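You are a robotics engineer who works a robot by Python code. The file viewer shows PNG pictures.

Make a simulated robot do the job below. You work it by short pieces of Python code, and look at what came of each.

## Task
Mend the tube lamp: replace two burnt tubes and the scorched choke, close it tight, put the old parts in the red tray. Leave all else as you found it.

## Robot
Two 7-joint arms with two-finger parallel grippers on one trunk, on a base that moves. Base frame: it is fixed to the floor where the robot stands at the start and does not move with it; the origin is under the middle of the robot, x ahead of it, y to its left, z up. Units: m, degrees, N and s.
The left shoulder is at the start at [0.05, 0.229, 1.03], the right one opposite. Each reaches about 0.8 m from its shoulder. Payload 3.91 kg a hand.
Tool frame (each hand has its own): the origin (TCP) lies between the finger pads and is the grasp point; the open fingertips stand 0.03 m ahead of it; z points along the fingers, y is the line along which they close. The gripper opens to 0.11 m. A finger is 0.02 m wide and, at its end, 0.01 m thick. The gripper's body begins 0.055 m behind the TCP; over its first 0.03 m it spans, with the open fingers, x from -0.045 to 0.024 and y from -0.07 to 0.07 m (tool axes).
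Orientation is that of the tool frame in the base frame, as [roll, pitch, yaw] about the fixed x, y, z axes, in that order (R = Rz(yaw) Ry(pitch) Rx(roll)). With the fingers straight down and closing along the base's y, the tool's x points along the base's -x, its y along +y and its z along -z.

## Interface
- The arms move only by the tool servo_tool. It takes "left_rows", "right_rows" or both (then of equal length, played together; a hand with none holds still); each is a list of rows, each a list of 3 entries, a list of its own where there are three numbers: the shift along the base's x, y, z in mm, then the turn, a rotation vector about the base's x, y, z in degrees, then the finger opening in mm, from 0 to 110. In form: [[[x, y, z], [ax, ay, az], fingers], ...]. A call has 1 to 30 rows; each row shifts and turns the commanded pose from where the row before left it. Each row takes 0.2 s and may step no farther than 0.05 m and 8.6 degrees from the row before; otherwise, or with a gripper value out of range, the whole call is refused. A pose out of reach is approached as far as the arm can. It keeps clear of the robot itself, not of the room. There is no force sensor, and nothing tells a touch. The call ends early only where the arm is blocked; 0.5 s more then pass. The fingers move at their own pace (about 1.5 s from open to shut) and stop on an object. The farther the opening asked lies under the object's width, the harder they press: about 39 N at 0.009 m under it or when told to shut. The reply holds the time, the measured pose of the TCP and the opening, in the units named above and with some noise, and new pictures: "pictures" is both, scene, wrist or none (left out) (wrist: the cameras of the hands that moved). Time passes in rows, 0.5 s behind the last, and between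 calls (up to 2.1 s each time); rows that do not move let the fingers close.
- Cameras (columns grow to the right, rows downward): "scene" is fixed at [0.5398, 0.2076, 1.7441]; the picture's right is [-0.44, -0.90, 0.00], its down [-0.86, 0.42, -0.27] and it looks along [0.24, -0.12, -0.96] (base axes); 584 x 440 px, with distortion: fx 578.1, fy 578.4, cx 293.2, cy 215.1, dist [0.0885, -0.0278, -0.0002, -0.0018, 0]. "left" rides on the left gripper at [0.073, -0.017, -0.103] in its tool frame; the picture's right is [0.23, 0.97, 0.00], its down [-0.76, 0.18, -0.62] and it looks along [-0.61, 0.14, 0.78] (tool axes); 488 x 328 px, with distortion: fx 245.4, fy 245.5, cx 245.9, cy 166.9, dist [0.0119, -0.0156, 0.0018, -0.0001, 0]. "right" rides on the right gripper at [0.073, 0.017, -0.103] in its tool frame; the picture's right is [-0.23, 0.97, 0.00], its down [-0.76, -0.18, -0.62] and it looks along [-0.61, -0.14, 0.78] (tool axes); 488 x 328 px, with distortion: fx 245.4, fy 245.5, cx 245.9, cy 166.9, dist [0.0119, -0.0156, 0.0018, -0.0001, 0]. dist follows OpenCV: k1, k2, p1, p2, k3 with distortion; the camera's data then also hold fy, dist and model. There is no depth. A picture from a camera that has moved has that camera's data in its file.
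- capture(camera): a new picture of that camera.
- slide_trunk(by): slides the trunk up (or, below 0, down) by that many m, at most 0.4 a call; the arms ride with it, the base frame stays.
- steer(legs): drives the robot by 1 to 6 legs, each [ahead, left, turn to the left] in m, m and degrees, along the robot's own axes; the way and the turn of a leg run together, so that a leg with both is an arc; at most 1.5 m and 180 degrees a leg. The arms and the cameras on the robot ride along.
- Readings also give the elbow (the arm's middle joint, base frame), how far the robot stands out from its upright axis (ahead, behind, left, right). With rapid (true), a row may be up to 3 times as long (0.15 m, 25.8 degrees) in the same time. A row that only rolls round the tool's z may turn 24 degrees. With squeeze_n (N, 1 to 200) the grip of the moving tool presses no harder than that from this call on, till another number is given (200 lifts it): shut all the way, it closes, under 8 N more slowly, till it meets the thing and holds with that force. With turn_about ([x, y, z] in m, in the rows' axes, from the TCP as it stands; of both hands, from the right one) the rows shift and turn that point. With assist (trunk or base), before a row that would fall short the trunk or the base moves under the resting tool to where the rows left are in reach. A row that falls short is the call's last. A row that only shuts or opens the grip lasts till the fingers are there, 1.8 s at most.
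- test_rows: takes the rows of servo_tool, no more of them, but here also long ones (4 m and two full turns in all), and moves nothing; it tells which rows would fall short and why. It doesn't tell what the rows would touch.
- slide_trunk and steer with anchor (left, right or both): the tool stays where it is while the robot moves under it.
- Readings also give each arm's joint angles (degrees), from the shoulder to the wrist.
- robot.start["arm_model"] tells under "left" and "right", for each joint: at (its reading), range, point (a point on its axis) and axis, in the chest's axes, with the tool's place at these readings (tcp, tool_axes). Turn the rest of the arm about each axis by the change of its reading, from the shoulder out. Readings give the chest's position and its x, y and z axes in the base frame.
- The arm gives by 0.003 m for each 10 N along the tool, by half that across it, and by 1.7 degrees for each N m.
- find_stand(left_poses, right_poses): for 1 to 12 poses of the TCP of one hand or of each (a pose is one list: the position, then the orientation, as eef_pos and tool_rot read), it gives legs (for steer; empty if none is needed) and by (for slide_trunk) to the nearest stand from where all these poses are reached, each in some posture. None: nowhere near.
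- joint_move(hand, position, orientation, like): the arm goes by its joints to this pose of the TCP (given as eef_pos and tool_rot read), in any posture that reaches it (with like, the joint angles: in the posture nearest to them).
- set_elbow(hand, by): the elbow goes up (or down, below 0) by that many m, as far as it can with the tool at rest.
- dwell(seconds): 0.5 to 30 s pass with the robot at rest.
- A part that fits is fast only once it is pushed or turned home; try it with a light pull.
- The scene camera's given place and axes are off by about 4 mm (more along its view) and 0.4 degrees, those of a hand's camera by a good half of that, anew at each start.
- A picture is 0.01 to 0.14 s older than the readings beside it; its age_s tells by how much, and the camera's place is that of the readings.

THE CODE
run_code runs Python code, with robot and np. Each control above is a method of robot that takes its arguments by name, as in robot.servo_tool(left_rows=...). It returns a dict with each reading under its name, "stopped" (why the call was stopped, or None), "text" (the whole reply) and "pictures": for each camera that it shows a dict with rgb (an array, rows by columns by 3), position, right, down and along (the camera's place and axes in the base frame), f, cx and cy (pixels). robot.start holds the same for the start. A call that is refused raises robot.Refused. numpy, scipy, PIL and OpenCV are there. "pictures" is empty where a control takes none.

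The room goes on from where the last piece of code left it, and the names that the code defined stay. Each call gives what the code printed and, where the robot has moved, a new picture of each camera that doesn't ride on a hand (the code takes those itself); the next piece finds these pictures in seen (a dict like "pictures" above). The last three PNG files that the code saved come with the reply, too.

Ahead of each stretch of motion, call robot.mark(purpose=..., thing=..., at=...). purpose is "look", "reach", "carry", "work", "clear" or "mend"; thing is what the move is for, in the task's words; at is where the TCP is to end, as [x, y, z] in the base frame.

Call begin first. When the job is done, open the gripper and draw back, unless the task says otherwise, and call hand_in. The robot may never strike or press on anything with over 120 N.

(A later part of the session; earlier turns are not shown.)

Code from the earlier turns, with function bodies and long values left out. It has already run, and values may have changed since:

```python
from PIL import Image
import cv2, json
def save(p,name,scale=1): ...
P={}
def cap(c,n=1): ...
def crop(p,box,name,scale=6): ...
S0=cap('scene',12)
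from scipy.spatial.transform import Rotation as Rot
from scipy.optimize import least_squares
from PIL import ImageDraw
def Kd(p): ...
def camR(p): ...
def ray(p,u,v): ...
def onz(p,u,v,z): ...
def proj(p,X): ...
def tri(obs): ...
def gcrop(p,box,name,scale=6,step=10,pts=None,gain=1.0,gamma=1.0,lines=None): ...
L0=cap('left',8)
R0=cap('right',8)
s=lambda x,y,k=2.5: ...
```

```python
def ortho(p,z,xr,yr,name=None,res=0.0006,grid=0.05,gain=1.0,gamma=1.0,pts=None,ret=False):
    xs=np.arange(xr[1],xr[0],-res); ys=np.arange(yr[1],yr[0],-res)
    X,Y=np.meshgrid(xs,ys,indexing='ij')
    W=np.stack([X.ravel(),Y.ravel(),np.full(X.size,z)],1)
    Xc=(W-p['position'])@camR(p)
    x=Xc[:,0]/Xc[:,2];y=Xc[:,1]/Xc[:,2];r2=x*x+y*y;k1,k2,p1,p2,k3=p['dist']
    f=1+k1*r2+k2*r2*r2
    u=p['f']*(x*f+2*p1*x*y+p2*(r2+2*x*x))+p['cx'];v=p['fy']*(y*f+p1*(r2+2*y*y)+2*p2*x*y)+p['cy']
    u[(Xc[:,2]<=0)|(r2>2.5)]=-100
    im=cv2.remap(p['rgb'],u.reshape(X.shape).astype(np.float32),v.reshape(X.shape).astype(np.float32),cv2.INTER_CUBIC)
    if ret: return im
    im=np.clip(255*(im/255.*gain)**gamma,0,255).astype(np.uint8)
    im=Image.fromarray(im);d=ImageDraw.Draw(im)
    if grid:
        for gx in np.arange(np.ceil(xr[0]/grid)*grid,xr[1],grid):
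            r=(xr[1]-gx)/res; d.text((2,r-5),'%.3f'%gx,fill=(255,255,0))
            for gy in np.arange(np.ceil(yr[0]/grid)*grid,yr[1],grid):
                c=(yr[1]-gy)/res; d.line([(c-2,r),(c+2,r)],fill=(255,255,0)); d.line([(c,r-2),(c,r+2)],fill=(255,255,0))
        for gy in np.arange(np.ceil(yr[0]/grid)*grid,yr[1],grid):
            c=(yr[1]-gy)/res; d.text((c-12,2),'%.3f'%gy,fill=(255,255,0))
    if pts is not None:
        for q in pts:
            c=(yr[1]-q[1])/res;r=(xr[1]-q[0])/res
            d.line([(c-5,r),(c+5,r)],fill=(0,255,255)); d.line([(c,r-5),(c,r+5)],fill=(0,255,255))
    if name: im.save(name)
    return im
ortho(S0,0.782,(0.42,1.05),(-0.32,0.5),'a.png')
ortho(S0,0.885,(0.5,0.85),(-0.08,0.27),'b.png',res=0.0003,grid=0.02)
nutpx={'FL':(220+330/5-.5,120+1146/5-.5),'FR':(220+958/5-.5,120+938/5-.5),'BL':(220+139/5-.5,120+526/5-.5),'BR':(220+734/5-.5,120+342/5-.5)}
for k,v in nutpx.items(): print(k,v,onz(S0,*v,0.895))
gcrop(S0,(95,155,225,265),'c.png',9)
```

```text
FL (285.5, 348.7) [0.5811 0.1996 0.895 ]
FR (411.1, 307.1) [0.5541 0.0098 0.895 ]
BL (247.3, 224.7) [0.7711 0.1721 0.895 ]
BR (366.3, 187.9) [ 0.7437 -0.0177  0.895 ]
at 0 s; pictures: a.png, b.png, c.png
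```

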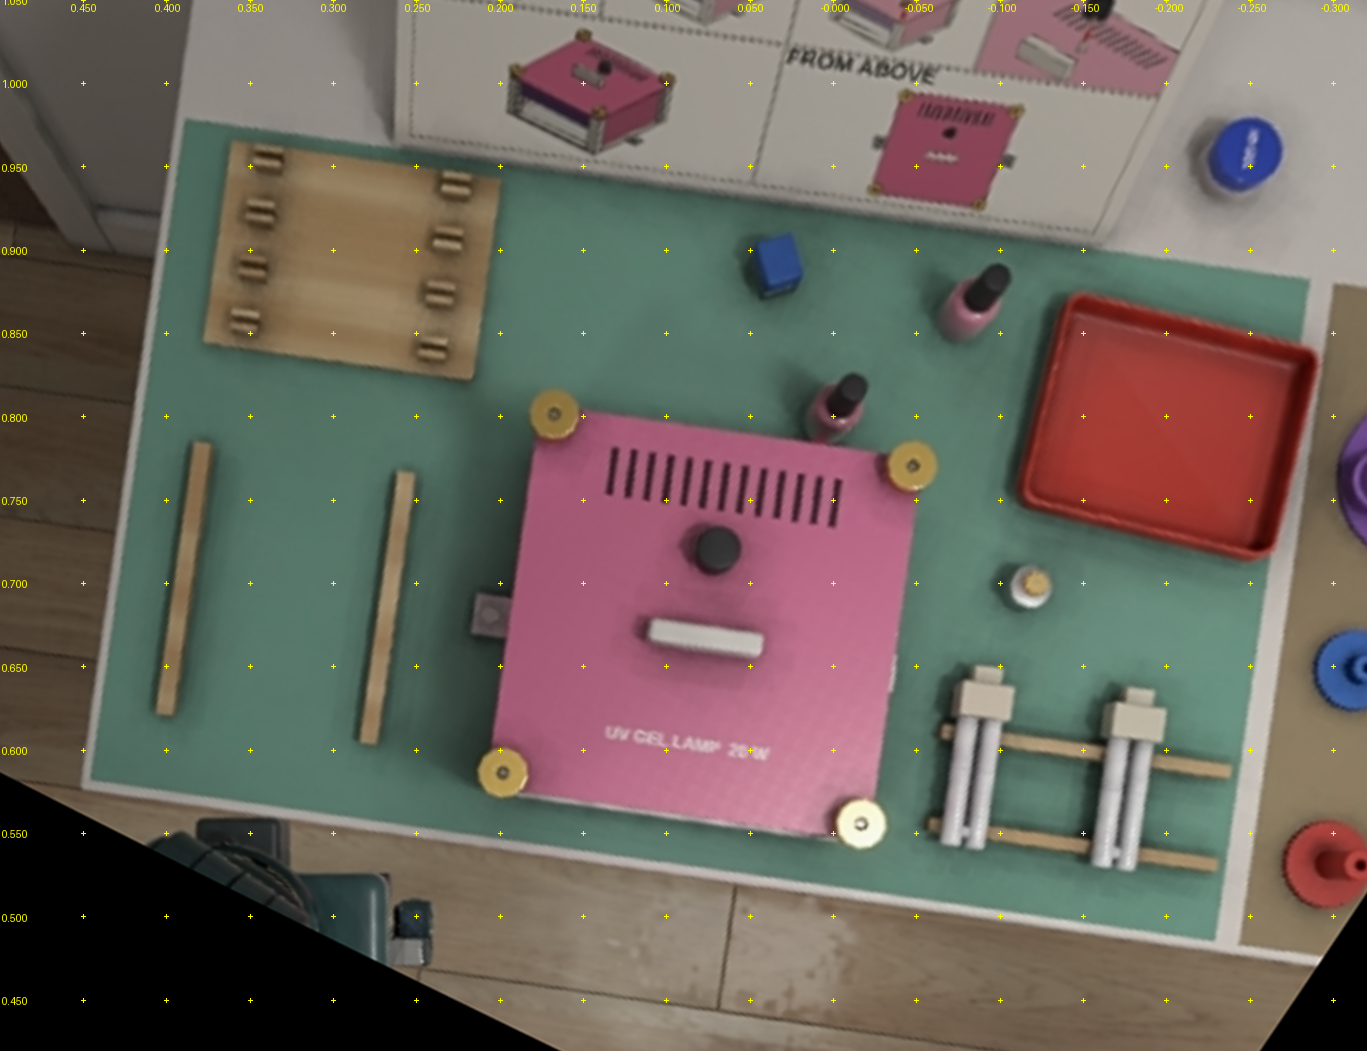

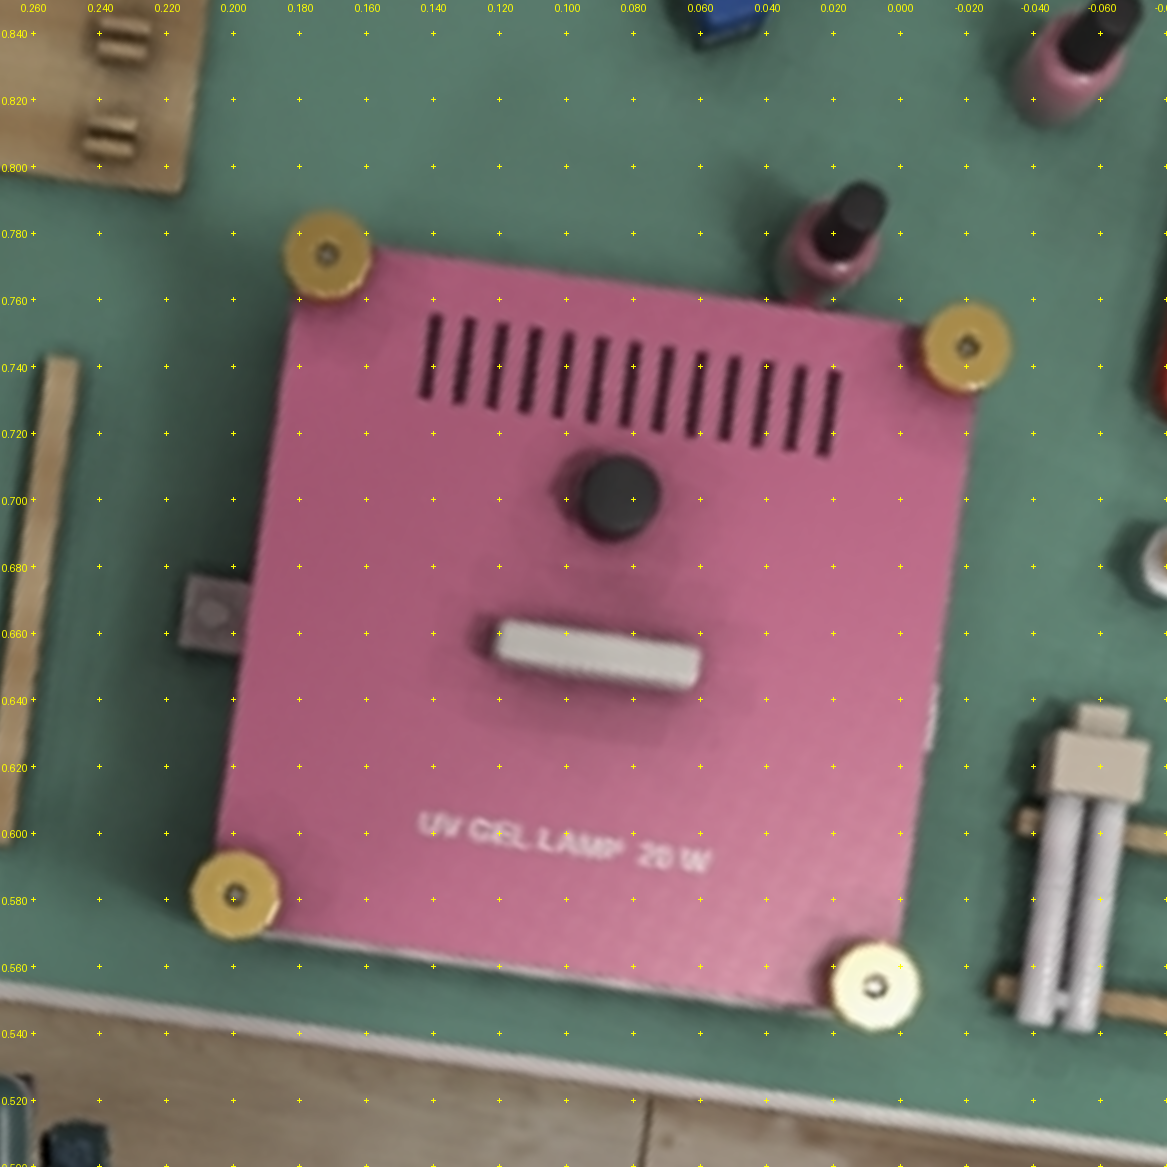

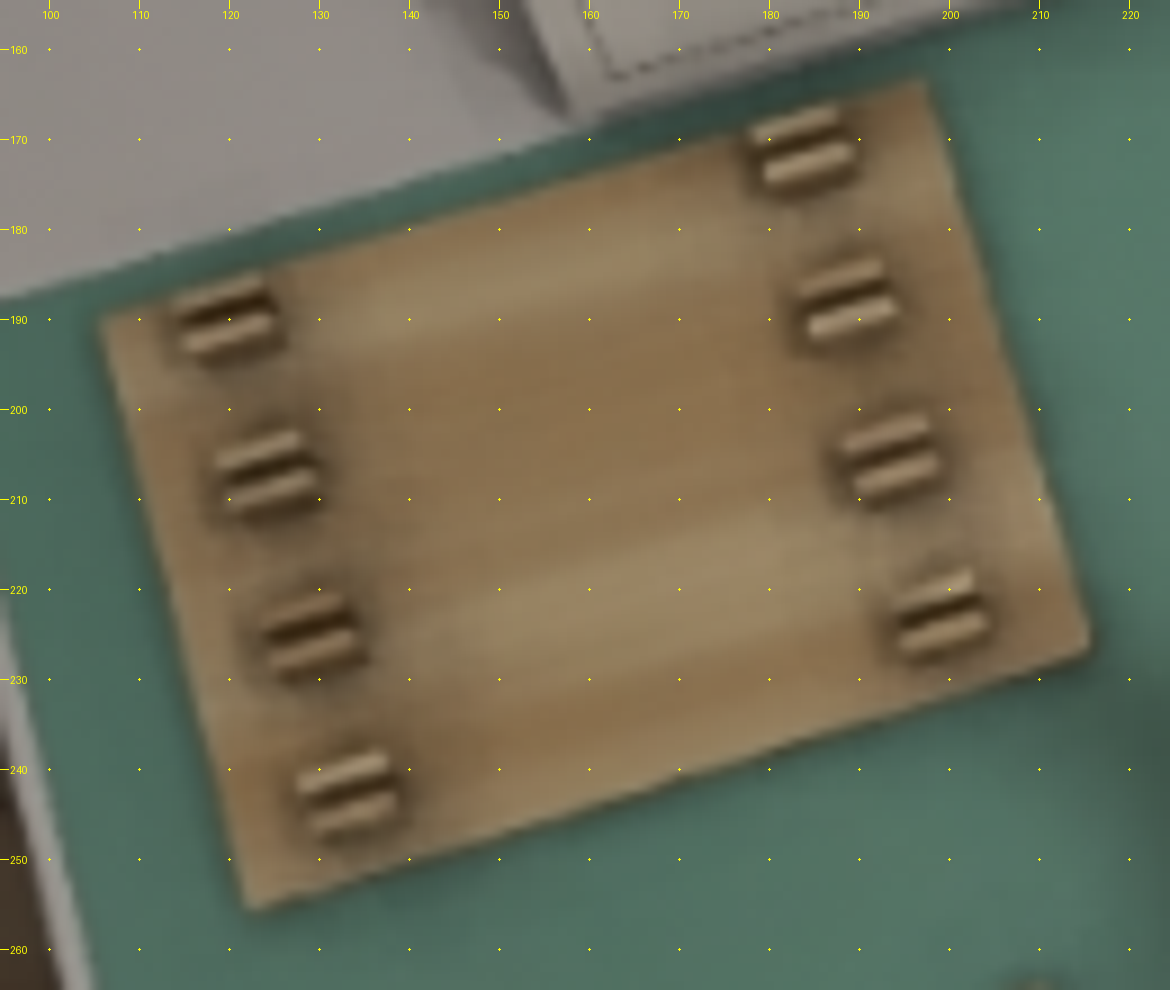

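```python
r=robot.capture(camera='left'); print(r.keys()); print(r['text'])
A=np.array([np.r_[q['left_eef_pos'],q['left_tool_rot'],q['left_grip_width'],q['robot x, y, heading']] if 'left_eef_pos' in q else np.r_[q['pictures']['left']['position'],q['pictures']['left']['along']] for q in [robot.capture(camera='left') for i in range(10)]])
print(A)
AM=robot.start['arm_model']
def fk(h,q,full=False):
    m=AM[h]; R=np.eye(3); t=np.zeros(3); pts=[]
    for i in range(7):
        a=np.array(m['axis'][i]);a=a/np.linalg.norm(a);p=np.array(m['point'][i])
        pts.append(R@p+t)
        Ri=Rot.from_rotvec(a*np.radians(q[i]-m['at'][i])).as_matrix()
        t=R@(p-Ri@p)+t; R=R@Ri
    P=R@np.array(m['tcp'])+t; T=R@np.array(m['tool_axes']).T
    return (P,T,pts) if full else (P,T)
print(fk('left',AM['left']['at']))
C0=np.array([0.6624,0.091]); YAW=-8.2
def Rz(a): return Rot.from_euler('z',a,degrees=True).as_matrix()
def W(u,v,z): 
    q=Rz(YAW)@[u,v,0]; return np.array([C0[0]+q[0],C0[1]+q[1],z])
def U(X):
    q=Rz(-YAW)@[X[0]-C0[0],X[1]-C0[1],0]; return np.array([q[0],q[1],X[2] if len(X)>2 else 0])
for n,px,z in [('choke',(294,148),0.81),('tray',(437,143),0.785),('t1',(428,248),0.81),('t2',(479,232),0.81),('rail1n',(234,361),.795),('rail1f',(208,266),.795),('rail2n',(160,387),.795),('rail2f',(136,289),.795),('matNL',(143,425),.782),('matNR',(545,290),.782),('matFL',(88,190),.782),('matFR',(454,82),.782),('white',(422,208),.79),('bottle1',(334,187),.79),('bottle2',(358,140),.79),('rackNR',(215.5,226),.785),('rackNL',(122,255),.785),('board',(160,167),.782),('knob',(319.5,242),0.905),('handle',(329.5,271.3),0.905)]:
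    X=onz(S0,*px,z); print(n,X,U(X))
print('leg',tri([(L0,*s(667,80)),(R0,*s(1003,65))]),U(onz(L0,*s(667,80),0)),U(onz(R0,*s(1003,65),0)),U(onz(R0,*s(15,158),0)))
```

```text
dict_keys(['stopped', 'text', 'taken', 'pictures'])
taken
[[ 0.4288  0.2801  1.1532  0.6061  0.1423 -0.7825]
 [ 0.4288  0.2801  1.1532  0.6061  0.1423 -0.7825]
 [ 0.4288  0.2801  1.1532  0.6061  0.1423 -0.7825]
 [ 0.4288  0.2801  1.1532  0.6061  0.1423 -0.7825]
 [ 0.4288  0.2801  1.1532  0.6061  0.1423 -0.7825]
 [ 0.4288  0.2801  1.1532  0.6061  0.1423 -0.7825]
 [ 0.4288  0.2801  1.1532  0.6061  0.1423 -0.7825]
 [ 0.4288  0.2801  1.1532  0.6061  0.1423 -0.7825]
 [ 0.4288  0.2801  1.1532  0.6061  0.1423 -0.7825]
 [ 0.4288  0.2801  1.1532  0.6061  0.1423 -0.7825]]
(array([0.503 , 0.2977, 0.0207]), array([[-1.    , -0.0013,  0.    ],
       [-0.0013,  1.    , -0.0004],
       [ 0.    , -0.0004, -1.    ]]))
choke [0.8834 0.0382 0.81  ] [ 0.2262 -0.0208  0.81  ]
tray [ 0.7891 -0.1985  0.785 ] [ 0.1667 -0.2684  0.785 ]
t1 [ 0.6276 -0.0823  0.81  ] [-0.0097 -0.1764  0.81  ]
t2 [ 0.6146 -0.1708  0.81  ] [-0.0099 -0.2659  0.81  ]
rail1n [0.605  0.2799 0.795 ] [-0.0837  0.1788  0.795 ]
rail1f [0.7626 0.256  0.795 ] [0.0756 0.1776 0.795 ]
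rail2n [0.6207 0.3985 0.795 ] [-0.0851  0.2984  0.795 ]
rail2f [0.7794 0.376  0.795 ] [0.0751 0.2988 0.795 ]
matNL [0.5818 0.4451 0.782 ] [-0.1303  0.3389  0.782 ]
matNR [ 0.4858 -0.2271  0.782 ] [-0.1294 -0.3401  0.782 ]
matFL [0.9788 0.3878 0.782 ] [0.2708 0.3389 0.782 ]
matFR [ 0.8804 -0.2864  0.782 ] [ 0.2696 -0.3424  0.782 ]
white [ 0.695 -0.114  0.79 ] [ 0.0615 -0.1983  0.79  ]
bottle1 [0.795 0.004 0.79 ] [ 0.1437 -0.0672  0.79  ]
bottle2 [ 0.8544 -0.0742  0.79  ] [ 0.2136 -0.1361  0.79  ]
rackNR [0.8228 0.2172 0.785 ] [0.1408 0.1478 0.785 ]
rackNL [0.8454 0.3775 0.785 ] [0.1402 0.3096 0.785 ]
board [0.9644 0.2608 0.782 ] [0.2747 0.2112 0.782 ]
knob [0.6971 0.0872 0.905 ] [0.0348 0.0012 0.905 ]
handle [0.6513 0.0939 0.905 ] [-0.0114  0.0012  0.905 ]
leg (array([0.5966, 0.3994, 0.0579]), [array([-0.8,  1.5]), array([ 0.6, -1.8])]) [-0.1075  0.3043  0.    ] [-0.0917  0.3266  0.    ] [-0.0983 -1.3684  0.    ]
at 0 s; pictures: none, as the robot has not moved
```

```python
DOWN=np.array([[-1.,0,0],[0,1,0],[0,0,-1]])
def Rtool(yaw,tilt=0):
    # yaw about z of the default fingers-down tool; tilt>0 leans the fingers forward (away from camera side)
    return Rz(yaw)@Rot.from_euler('y',-tilt,degrees=True).as_matrix()@DOWN
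def ik(h,P,T,q0,wm=0.02,free7=False):
    rg=np.array(AM[h]['range']); mid=rg.mean(1); hw=(rg[:,1]-rg[:,0])/2
    def f(q):
        p,t=fk(h,q)
        e=Rot.from_matrix(t@T.T).as_rotvec() if not free7 else np.cross(t[:,2],T[:,2])
        return np.r_[(p-P)*10,e*2,wm*((q-mid)/hw)**3]
    r=least_squares(f,np.clip(q0,rg[:,0]+.1,rg[:,1]-.1),bounds=(rg[:,0],rg[:,1]),x_scale=50,max_nfev=60)
    p,t=fk(h,r.x)
    return r.x,np.linalg.norm(p-P),np.degrees(np.linalg.norm(np.cross(t[:,2],T[:,2])))
def chk(su,sv,cz,items):
    for n,h,(u,v,z),tilt in items:
        P=np.array([u-su,v-sv,z-cz]); q,e,a=ik(h,P,Rtool(0,tilt),np.array(AM[h]['at']))
        print('  %-8s %-5s'%(n,h),np.round(q),'err %.1f mm %.1f deg'%(e*1000,a))
items=[('FL','left',(-.096,.096,.915),0),('BL','left',(.096,.096,.915),0),('FR','right',(-.096,-.096,.915),0),('BR','right',(.096,-.096,.915),0),
('rails','left',(-.015,.238,.83),0),('spare','left',(.226,-.02,.82),0),('spare','right',(.226,-.02,.82),0),('tubeL','right',(0,.06,.88),0),('chokeL','right',(.07,.06,.9),0),('chokeR','left',(.07,-.06,.9),0),('tray','right',(.167,-.268,.83),0),('t2','right',(-.03,-.266,.82),0),('park','left',(.17,.08,.815),0),('hiFL','left',(-.096,.096,1.0),0)]
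for st in [(-.39,-.07,1.03),(-.39,-.07,1.1)]:
    print(st); chk(*st,items)
```

```text
(-0.39, -0.07, 1.03)
  FL       left  [114.  52. -98. 137. -71.  87. -97.] err 0.0 mm 0.0 deg
  BL       left  [ 108.   37. -102.   94.  -75.   88. -125.] err 0.0 mm 0.0 deg
  FR       right [115.  21. -97. 123. -69.  79. -82.] err 0.0 mm 0.0 deg
  BR       right [ 108.   15. -101.   82.  -72.   86. -115.] err 0.0 mm 0.0 deg
  rails    left  [  90.   73.  -92.  121.  -91.   88. -132.] err 0.0 mm 0.0 deg
  spare    left  [  90.   -0.  -95.   35.  -86.   87. -145.] err 0.0 mm 0.0 deg
  spare    right [  88.  -22.  -88.    8.  -93.   85. -150.] err 10.6 mm 2.9 deg
  tubeL    right [104.  -8. -98.  79. -74.  83. -95.] err 0.0 mm 0.0 deg
  chokeL   right [ 103.  -12.  -98.   60.  -74.   88. -109.] err 0.0 mm 0.0 deg
  chokeR   left  [ 107.   14. -101.   87.  -73.   84. -109.] err 0.0 mm 0.0 deg
  tray     right [  95.   33. -100.   75.  -84.   84. -138.] err 0.0 mm 0.0 deg
  t2       right [  95.   55. -100.  126.  -91.   84. -109.] err 0.0 mm 0.0 deg
  park     left  [  93.   26. -100.   72.  -85.   83. -135.] err 0.0 mm 0.0 deg
  hiFL     left  [ 127.   51.  -94.  129.  -56.   94. -101.] err 0.0 mm 0.0 deg
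(-0.39, -0.07, 1.1)
  FL       left  [ 101.   52. -101.  139.  -87.   84.  -94.] err 0.0 mm 0.0 deg
  BL       left  [  99.   38. -101.   95.  -84.   84. -124.] err 0.0 mm 0.0 deg
  FR       right [ 105.   20. -102.  125.  -82.   76.  -77.] err 0.0 mm 0.0 deg
  BR       right [  99.   15. -101.   84.  -80.   82. -113.] err 0.0 mm 0.0 deg
  rails    left  [  76.   71.  -90.  119. -100.   81. -131.] err 0.0 mm 0.0 deg
  spare    left  [  82.   -3.  -94.   29.  -91.   81. -147.] err 0.0 mm 0.0 deg
  spare    right [  81.  -22.  -88.    8.  -97.   78. -150.] err 14.0 mm 3.7 deg
  tubeL    right [ 93.  -8. -99.  79. -85.  81. -93.] err 0.0 mm 0.0 deg
  chokeL   right [  94.  -11.  -98.   61.  -83.   84. -108.] err 0.0 mm 0.0 deg
  chokeR   left  [  98.   14. -102.   89.  -82.   81. -107.] err 0.0 mm 0.0 deg
  tray     right [  86.   32.  -98.   73.  -90.   79. -139.] err 0.0 mm 0.0 deg
  t2       right [  82.   54.  -99.  123. -103.   80. -109.] err 0.0 mm 0.0 deg
  park     left  [  84.   25.  -98.   69.  -91.   78. -135.] err 0.0 mm 0.0 deg
  hiFL     left  [117.  52. -97. 136. -68.  88. -98.] err 0.0 mm 0.0 deg
at 0 s; pictures: none, as the robot has not moved
```

```python
tgt=W(-.39,-.07,0); d=Rz(4.1)@tgt
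robot.mark(purpose='reach',thing='tube lamp',at=[0.807,0.301,1.05])
r=robot.steer(legs=[[float(d[0]),float(d[1]),-8.2]])
print(tgt); print(r['text'])
ST=r
S1=cap('scene',6);L1=cap('left',6);R1=cap('right',6)
save(L1,'left.png',2.5);save(R1,'right.png',2.5)
```

```text
[0.2664 0.0773 0.    ]
time_s: 2.1
left_eef_pos: [0.8058, 0.3002, 1.0502]
left_tool_rot: [180.0, 0.1, 172.0]
left_grip_width: 0.1099
left_joint angles: [109.4, 45.0, -80.9, 76.3, -81.2, 115.2, -145.5]
left_elbow: [0.5942, 0.4679, 1.1094]
right_eef_pos: [0.6238, -0.1389, 1.0281]
right_tool_rot: [-179.9, 0.1, 172.0]
right_grip_width: 0.1103
right_joint angles: [114.4, 43.2, -83.7, 108.7, -65.1, 105.3, -110.1]
right_elbow: [0.4712, -0.3847, 1.1315]
trunk travel left (down, up): [-0.25, 0.253]
robot x, y, heading: [0.2615, 0.077, -8.0]
stands out: [0.551, 0.295, 0.499, 0.488]
chest position: [0.2653, 0.0765, 1.0311]
chest axes: [[0.9901, -0.14, -0.0003], [0.14, 0.9901, -0.0001], [0.0003, 0.0001, 1.0]]
at 2 s; pictures: scene, left.png, right.png
```

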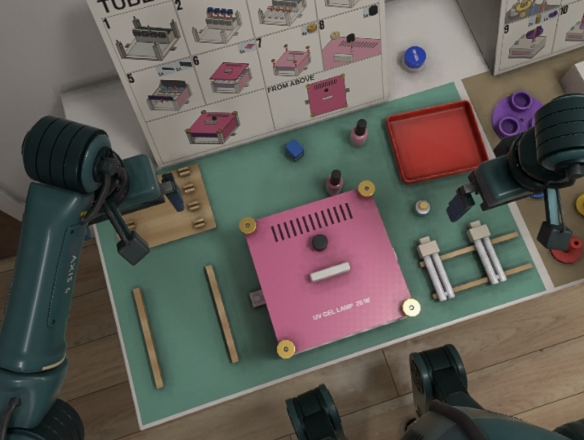

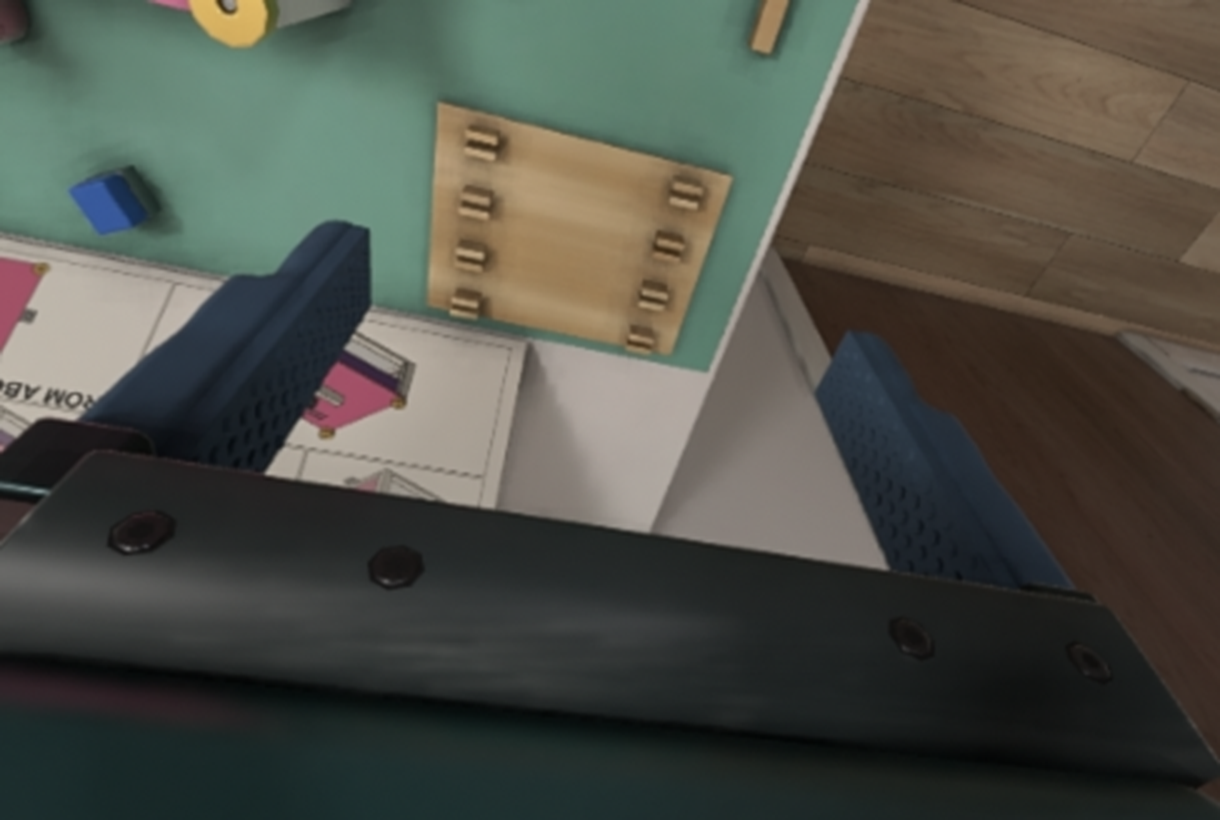

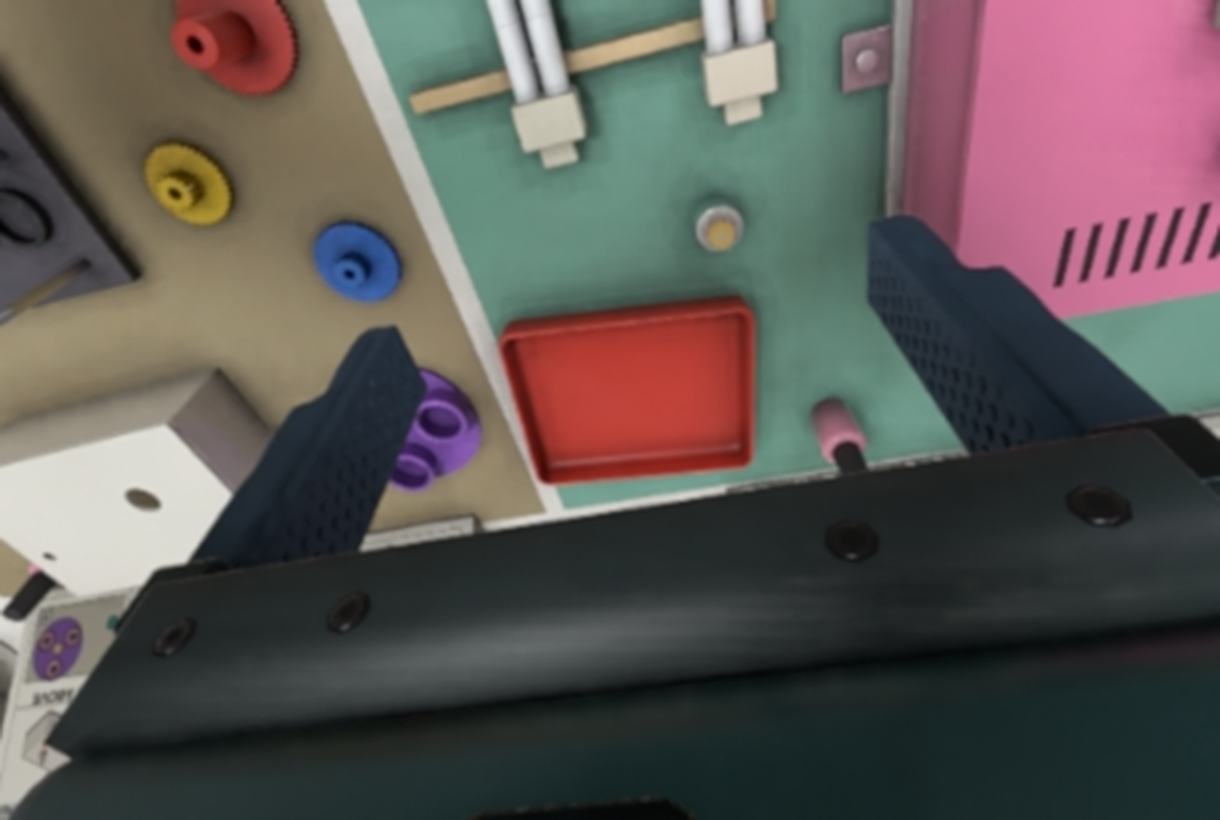

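```python
def Rrpy(e): return Rot.from_euler('xyz',e,degrees=True).as_matrix()
def rpy(R): return Rot.from_matrix(R).as_euler('xyz',degrees=True)
CMD={h:dict(p=np.array(ST[h+'_eef_pos']),R=Rrpy(ST[h+'_tool_rot']),g=110.) for h in ['left','right']}
LOG=[]
def meas(h,r=None):
    r=r or ST
    return np.array(r[h+'_eef_pos']),Rrpy(r[h+'_tool_rot'])
def yawof(R):
    x=-R[:,0]; y=R[:,1]
    return np.degrees(np.arctan2(-y[0],y[1]))
def status(hs=('left','right')):
    for h in hs:
        p,R=meas(h); c=CMD[h]
        print(h,'t=%.1f'%ST['time_s'],'pos',p,'uvz',U(p),'yaw %.1f'%yawof(R),'d(mm,uvz)',np.round(Rz(-YAW)@(p-c['p'])*1000,1),'drot',np.round(Rot.from_matrix(R@c['R'].T).as_rotvec(degrees=True),2),'grip %.1f'%(ST[h+'_grip_width']*1000),'q',ST[h+'_joint angles'])
    if ST['stopped']: print('STOPPED',ST['stopped'])
def plan(h,wps,vmax=0.04,wmax=8.0,nmin=2,ease=True,n=None,start=None,round_=0.0):
    """wps: list of (pos, rotvec_deg (increment about base axes), grip). One flowing path. Returns list of (p,R,g)."""
    c=start or CMD[h]
    P=[c['p'].copy()];RV=[np.zeros(3)];G=[c['g']];Rs=[c['R'].copy()]
    for p,rv,g in wps:
        P.append(np.array(p,float) if p is not None else P[-1].copy())
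        if rv is None: rv=np.zeros(3)
        elif np.ndim(rv)==0: rv=np.array([0,0,float(rv)])
        elif np.ndim(rv)==2: rv=Rot.from_matrix(np.array(rv)@Rs[-1].T).as_rotvec(degrees=True)
        RV.append(np.array(rv,float)); Rs.append(Rot.from_rotvec(RV[-1],degrees=True).as_matrix()@Rs[-1]); G.append(G[-1] if g is None else g)
    cost=np.array([max(np.linalg.norm(P[i+1]-P[i])/vmax,np.linalg.norm(RV[i+1])/wmax,1e-6) for i in range(len(wps))])
    cum=np.r_[0,np.cumsum(cost)];T=cum[-1]
    if n is None: n=max(nmin,int(np.ceil(T+(1.5 if ease else 0))))
    w=np.ones(n)
    if ease and n>=4: w[0]=0.5;w[-1]=0.35;w[-2]=0.75
    elif ease and n==3: w=np.array([0.8,1,0.5])
    ss=np.cumsum(w)/w.sum()*T
    def at(sv):
        sv=min(max(sv,0),T)
        i=min(np.searchsorted(cum,sv,side='right')-1,len(wps)-1); f=(sv-cum[i])/cost[i]
        return P[i]+f*(P[i+1]-P[i]),Rot.from_rotvec(RV[i+1]*f,degrees=True).as_matrix()@Rs[i],G[i]+f*(G[i+1]-G[i])
    out=[]
    for sv in ss:
        p,R,g=at(sv)
        if round_>0:
            hw=min(round_,sv,T-sv)
            if hw>1e-6: p=np.mean([at(sv+k*hw)[0] for k in np.linspace(-1,1,7)],0)
        out.append((p,R,g))
    return out
def torows(h,traj):
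    c=CMD[h];p0,R0=c['p'],c['R'];rows=[]
    for p,R,g in traj:
        rows.append([[float(x) for x in (p-p0)*1000],[float(x) for x in Rot.from_matrix(R@R0.T).as_rotvec(degrees=True)],float(np.clip(g,0,110))]); p0,R0=p,R
    return rows
def run(left=None,right=None,quiet=False,**kw):
    global ST
    tr={h:list(t) for h,t in (('left',left),('right',right)) if t}
    n=max(len(t) for t in tr.values())
    for h in tr: tr[h]+= [tr[h][-1]]*(n-len(tr[h]))
    for k in range(0,n,30):
        a={h+'_rows':torows(h,t[k:k+30]) for h,t in tr.items()}
        r=robot.servo_tool(**a,**kw); ST=r
        for h,t in tr.items():
            p,R,g=t[k:k+30][-1]; CMD[h]=dict(p=p.copy(),R=R.copy(),g=g)
        LOG.append(({h:dict(CMD[h]) for h in CMD},{k_:v for k_,v in r.items() if k_!='pictures'}))
        if r['stopped']:
            print(r['text']); break
    if not quiet: status(tuple(tr))
    return r
def test(h,traj):
    r=robot.test_rows(**{h+'_rows':torows(h,traj[:30])}); print(r['text'])
SHOTS={}
def shot(name,c,n=4):
    p=cap(c,n); p['cam']=c; p['name']=name
    if c!='scene': p['tp'],p['tR']=meas(c); p['cmd']=dict(CMD[c]); p['grip']=ST[c+'_grip_width']
    SHOTS[name]=p; return p
for nm,p,c,rr in [('S0',S0,'scene',None),('S1',S1,'scene',None),('L0',L0,'left',robot.start),('R0',R0,'right',robot.start),('L1',L1,'left',ST),('R1',R1,'right',ST)]:
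    p['cam']=c;p['name']=nm;SHOTS[nm]=p
    if rr: 
        p['tp'],p['tR']=meas(c,rr); p['grip']=rr[c+'_grip_width']; print(nm,p['tR'].T@(p['position']-p['tp']),(p['tR'].T@camR(p)).T.ravel())
robot.mark(purpose='reach',thing='knob on the lamp lid',at=W(0.035,0,0.92).tolist())
tr=plan('left',[(W(0.0,0.03,1.0),Rtool(YAW),60)])
run(left=tr)
L2=shot('L2','left'); save(L2,'left.png',2.5)
```

```text
L0 [ 0.0739 -0.0186 -0.1031] [ 0.2287  0.9735  0.0001 -0.7618  0.179  -0.6226 -0.6061  0.1423  0.7825]
R0 [ 0.073   0.0172 -0.1023] [-0.2271  0.9739 -0.002  -0.761  -0.1787 -0.6236 -0.6077 -0.1401  0.7817]
L1 [ 0.0747 -0.0172 -0.1043] [ 0.2266  0.974  -0.0011 -0.7644  0.1771 -0.6199 -0.6036  0.1413  0.7847]
R1 [ 0.074   0.0156 -0.1028] [-0.2284  0.9736 -0.0013 -0.764  -0.18   -0.6196 -0.6034 -0.1405  0.7849]
left t=4.2 pos [0.6655 0.1208 0.9988] uvz [-0.0012  0.0299  0.9988] yaw -8.3 d(mm,uvz) [-1.2 -0.1 -1.2] drot [-0.07  0.21 -0.1 ] grip 59.5 q [117.0, 33.2, -92.3, 106.4, -64.5, 95.4, -106.1]
at 4 s; pictures: scene, left.png
```

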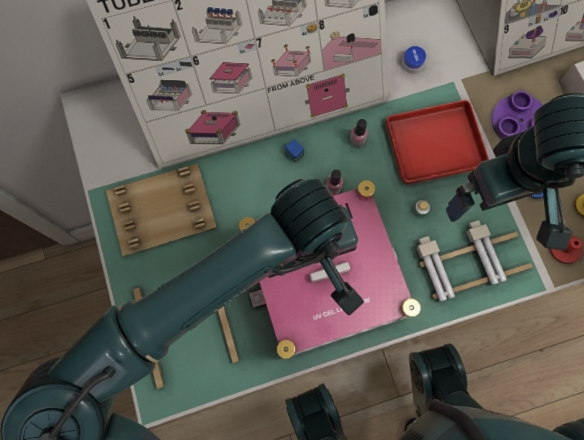

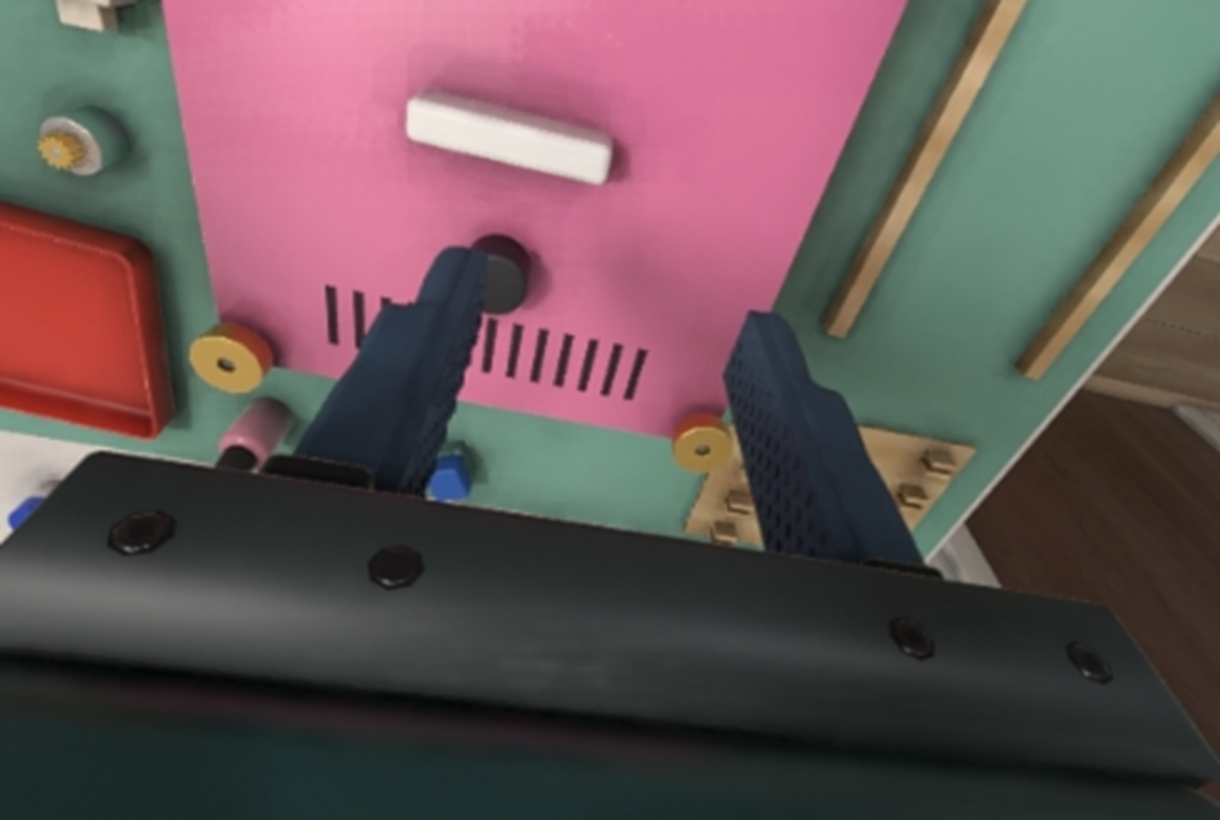

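```python
def mountR(sgn):
    # nominal camera axes in tool frame
    az=np.radians(13.2)*sgn; el=np.radians(38.5)
    right=np.array([np.sin(az),np.cos(az),0]); h=np.array([-np.cos(az),np.sin(az),0])
    along=h*np.sin(el)+np.array([0,0,np.cos(el)]); down=np.cross(along,right)
    return np.array([right,down,along]).T
MR={'left':mountR(1),'right':mountR(-1)}
MT={'left':np.array([0.073,-0.017,-0.103]),'right':np.array([0.073,0.017,-0.103])}
print(MR['left'].T)
def toolfromcam(p):
    R=camR(p)@MR[p['cam']].T; return p['position']-R@MT[p['cam']],R
def toolfk(h,r):
    P,T=fk(h,r[h+'_joint angles']); Cx=np.array(r['chest axes'])
    return np.array(r['chest position'])+Cx@P,Cx@T
for nm in ['L0','L1','L2','R0','R1']:
    p=SHOTS[nm]; t,R=toolfromcam(p)
    print(nm,'cam',t,rpy(R),'| read',p['tp'],rpy(p['tR']))
print(CMD['left']['p'],rpy(CMD['left']['R']))
print(ST['text'])
t,R=toolfk('left',ST);print(t,rpy(R))
t,R=toolfk('right',ST);print(t,rpy(R))
R2=shot('R2','right');t,R=toolfromcam(R2);print(t,rpy(R))
gcrop(L2,(60,20,300,200),'a.png',6)
gcrop(R1,(150,0,488,200),'b.png',4.5)
gcrop(L1,(0,0,330,160),'c.png',4.5)
```

```text
[[ 0.2284  0.9736  0.    ]
 [-0.7619  0.1787 -0.6225]
 [-0.6061  0.1422  0.7826]]
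L0 cam [0.5018 0.2971 1.0502] [-179.9962    0.0075 -179.9809] | read [0.5027 0.2987 1.0501] [180.   0. 180.]
L1 cam [0.8038 0.3002 1.0513] [179.9832  -0.0996 171.8953] | read [0.8058 0.3002 1.0502] [180.    0.1 172. ]
L2 cam [0.6657 0.1216 0.9998] [-179.8491   -0.0821  171.7683] | read [0.6655 0.1208 0.9988] [-179.9   -0.2  171.7]
R0 cam [ 0.383  -0.1632  1.0285] [ 179.9099    0.1058 -179.9271] | read [ 0.3828 -0.1637  1.0291] [180.   0. 180.]
R1 cam [ 0.6223 -0.1398  1.0276] [179.9792  -0.0914 171.9977] | read [ 0.6238 -0.1389  1.0281] [-179.9    0.1  172. ]
[0.6667 0.1207 1.    ] [180.    0.  171.8]
time_s: 4.2
left_eef_pos: [0.6655, 0.1208, 0.9988]
left_tool_rot: [-179.9, -0.2, 171.7]
left_grip_width: 0.0595
left_joint angles: [117.0, 33.2, -92.3, 106.4, -64.5, 95.4, -106.1]
left_elbow: [0.6062, 0.4154, 1.1522]
right_eef_pos: [0.6242, -0.1388, 1.0282]
right_tool_rot: [-179.9, 0.1, 171.9]
right_grip_width: 0.1103
right_joint angles: [114.3, 43.2, -83.8, 108.7, -65.1, 105.2, -110.1]
right_elbow: [0.4712, -0.3847, 1.1315]
left joints allow a turn about the tool's z of: [70.0, -310.0]
trunk travel left (down, up): [-0.25, 0.253]
robot x, y, heading: [0.2654, 0.075, -8.2]
stands out: [0.435, 0.295, 0.439, 0.488]
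chest position: [0.2655, 0.0759, 1.031]
chest axes: [[0.9901, -0.1401, 0.0], [0.1401, 0.9901, -0.0001], [0.0, 0.0001, 1.0]]
[0.6377 0.2296 1.0005] [-179.7923   -0.2059 -172.0573]
[ 0.6679 -0.032   1.0283] [ 179.9706   -0.0429 -171.9857]
[ 0.6227 -0.1398  1.0277] [179.9874  -0.0778 171.9897]
at 4 s; pictures: a.png, b.png, c.png
```

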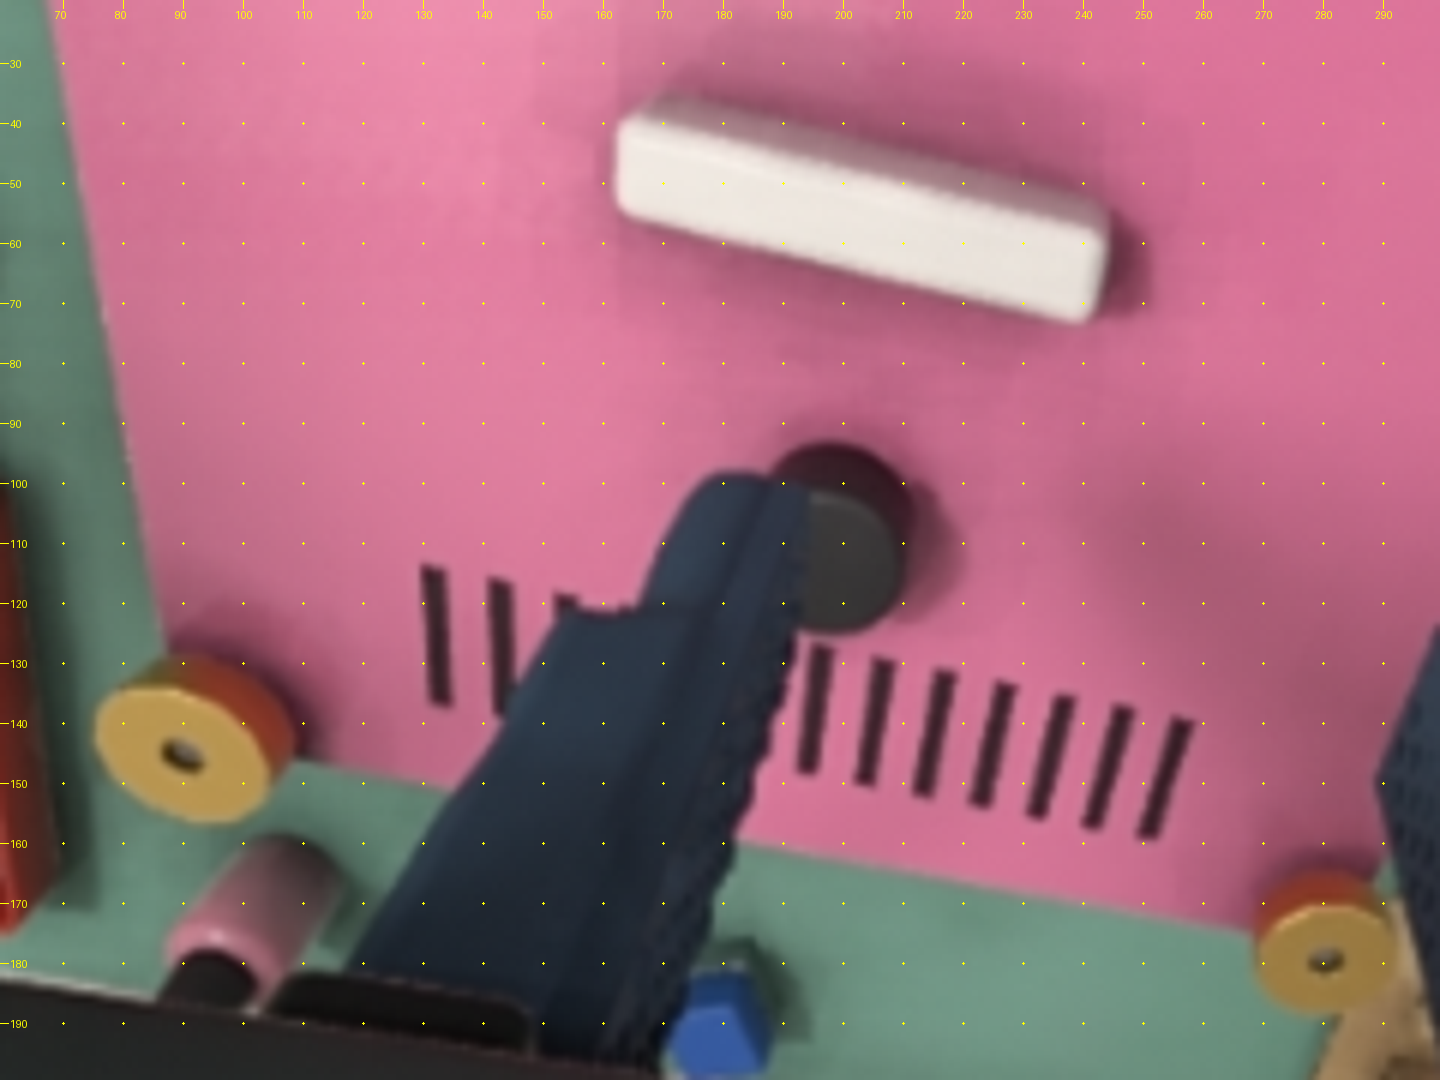

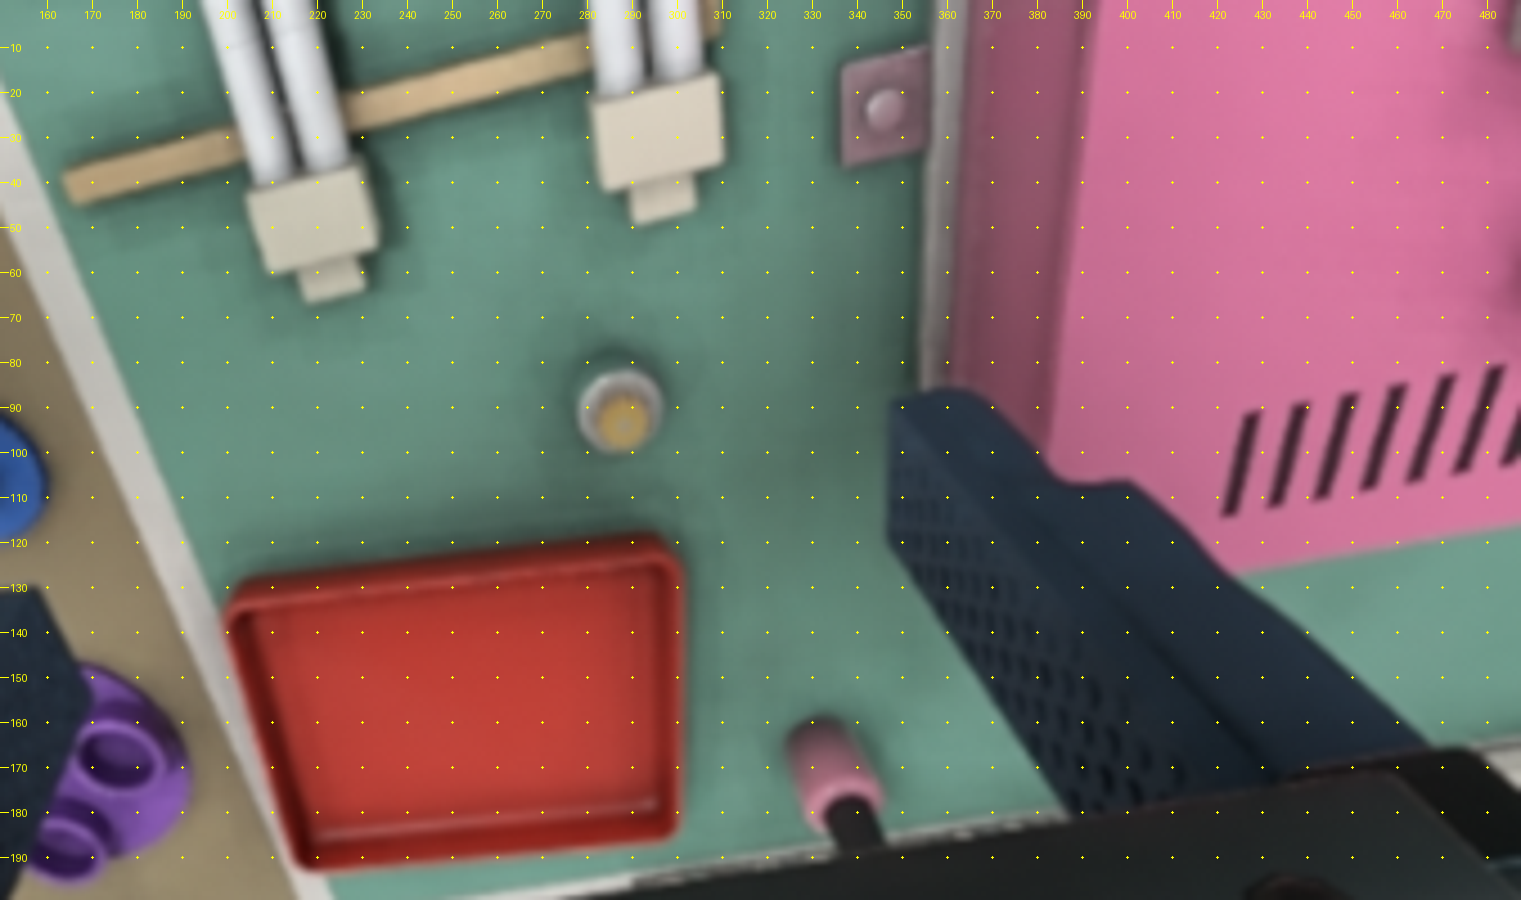

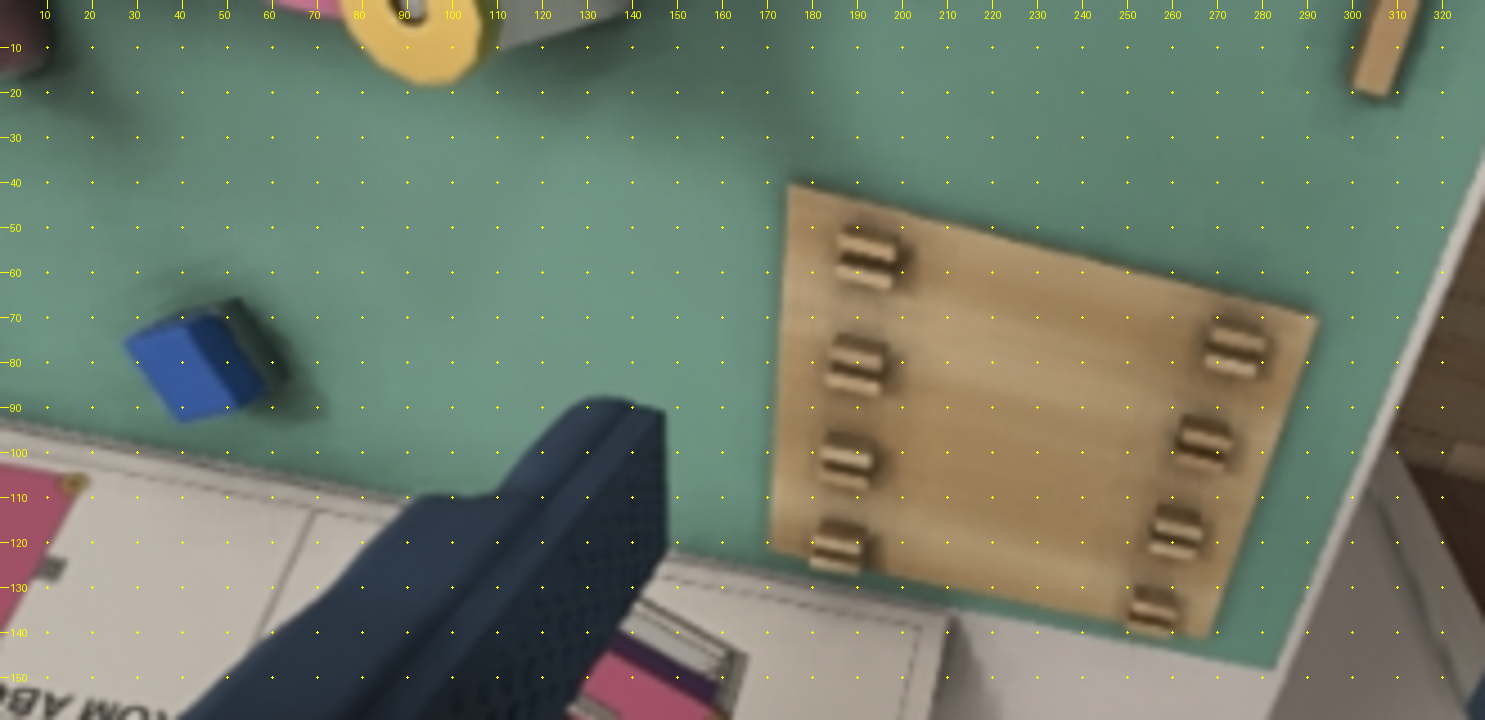

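```python
def toolfk(h,r):
    P,T=fk(h,r[h+'_joint angles']); Cx=np.array(r['chest axes']).T
    return np.array(r['chest position'])+Cx@P,Cx@T
print(toolfk('left',ST)[0],rpy(toolfk('left',ST)[1]),toolfk('right',ST)[0],rpy(toolfk('right',ST)[1]))
def toolcam(p,mt=None,mr=None):
    q=dict(p); h=p['cam']; q['position']=MT[h] if mt is None else mt; R=MR[h] if mr is None else mr
    q['right'],q['down'],q['along']=R.T; return q
def fingerlines(p,g,mt=None,mr=None):
    q=toolcam(p,mt,mr); Ls=[]
    for sg in (1,-1):
        y=sg*g/2
        Ls.append(proj(q,[[.01,y,0],[.01,y,.03],[-.01,y,.03],[-.01,y,0]]))
        Ls.append(proj(q,[[.01,y,.03],[.01,y+sg*.01,.03]]))
    return Ls
gcrop(L1,(90,70,410,220),'a.png',4.8,lines=fingerlines(L1,.11),gamma=0.7)
gcrop(L2,(120,80,380,220),'b.png',6,lines=fingerlines(L2,.06),gamma=0.7)
gcrop(R1,(90,70,410,220),'c.png',4.8,lines=fingerlines(R1,.11),gamma=0.7)
```

```text
[0.6658 0.1203 1.0005] [-179.7809   -0.2059  171.8348] [ 0.6222 -0.1394  1.0284] [179.982   -0.0429 171.9064]
at 4 s; pictures: a.png, b.png, c.png
```

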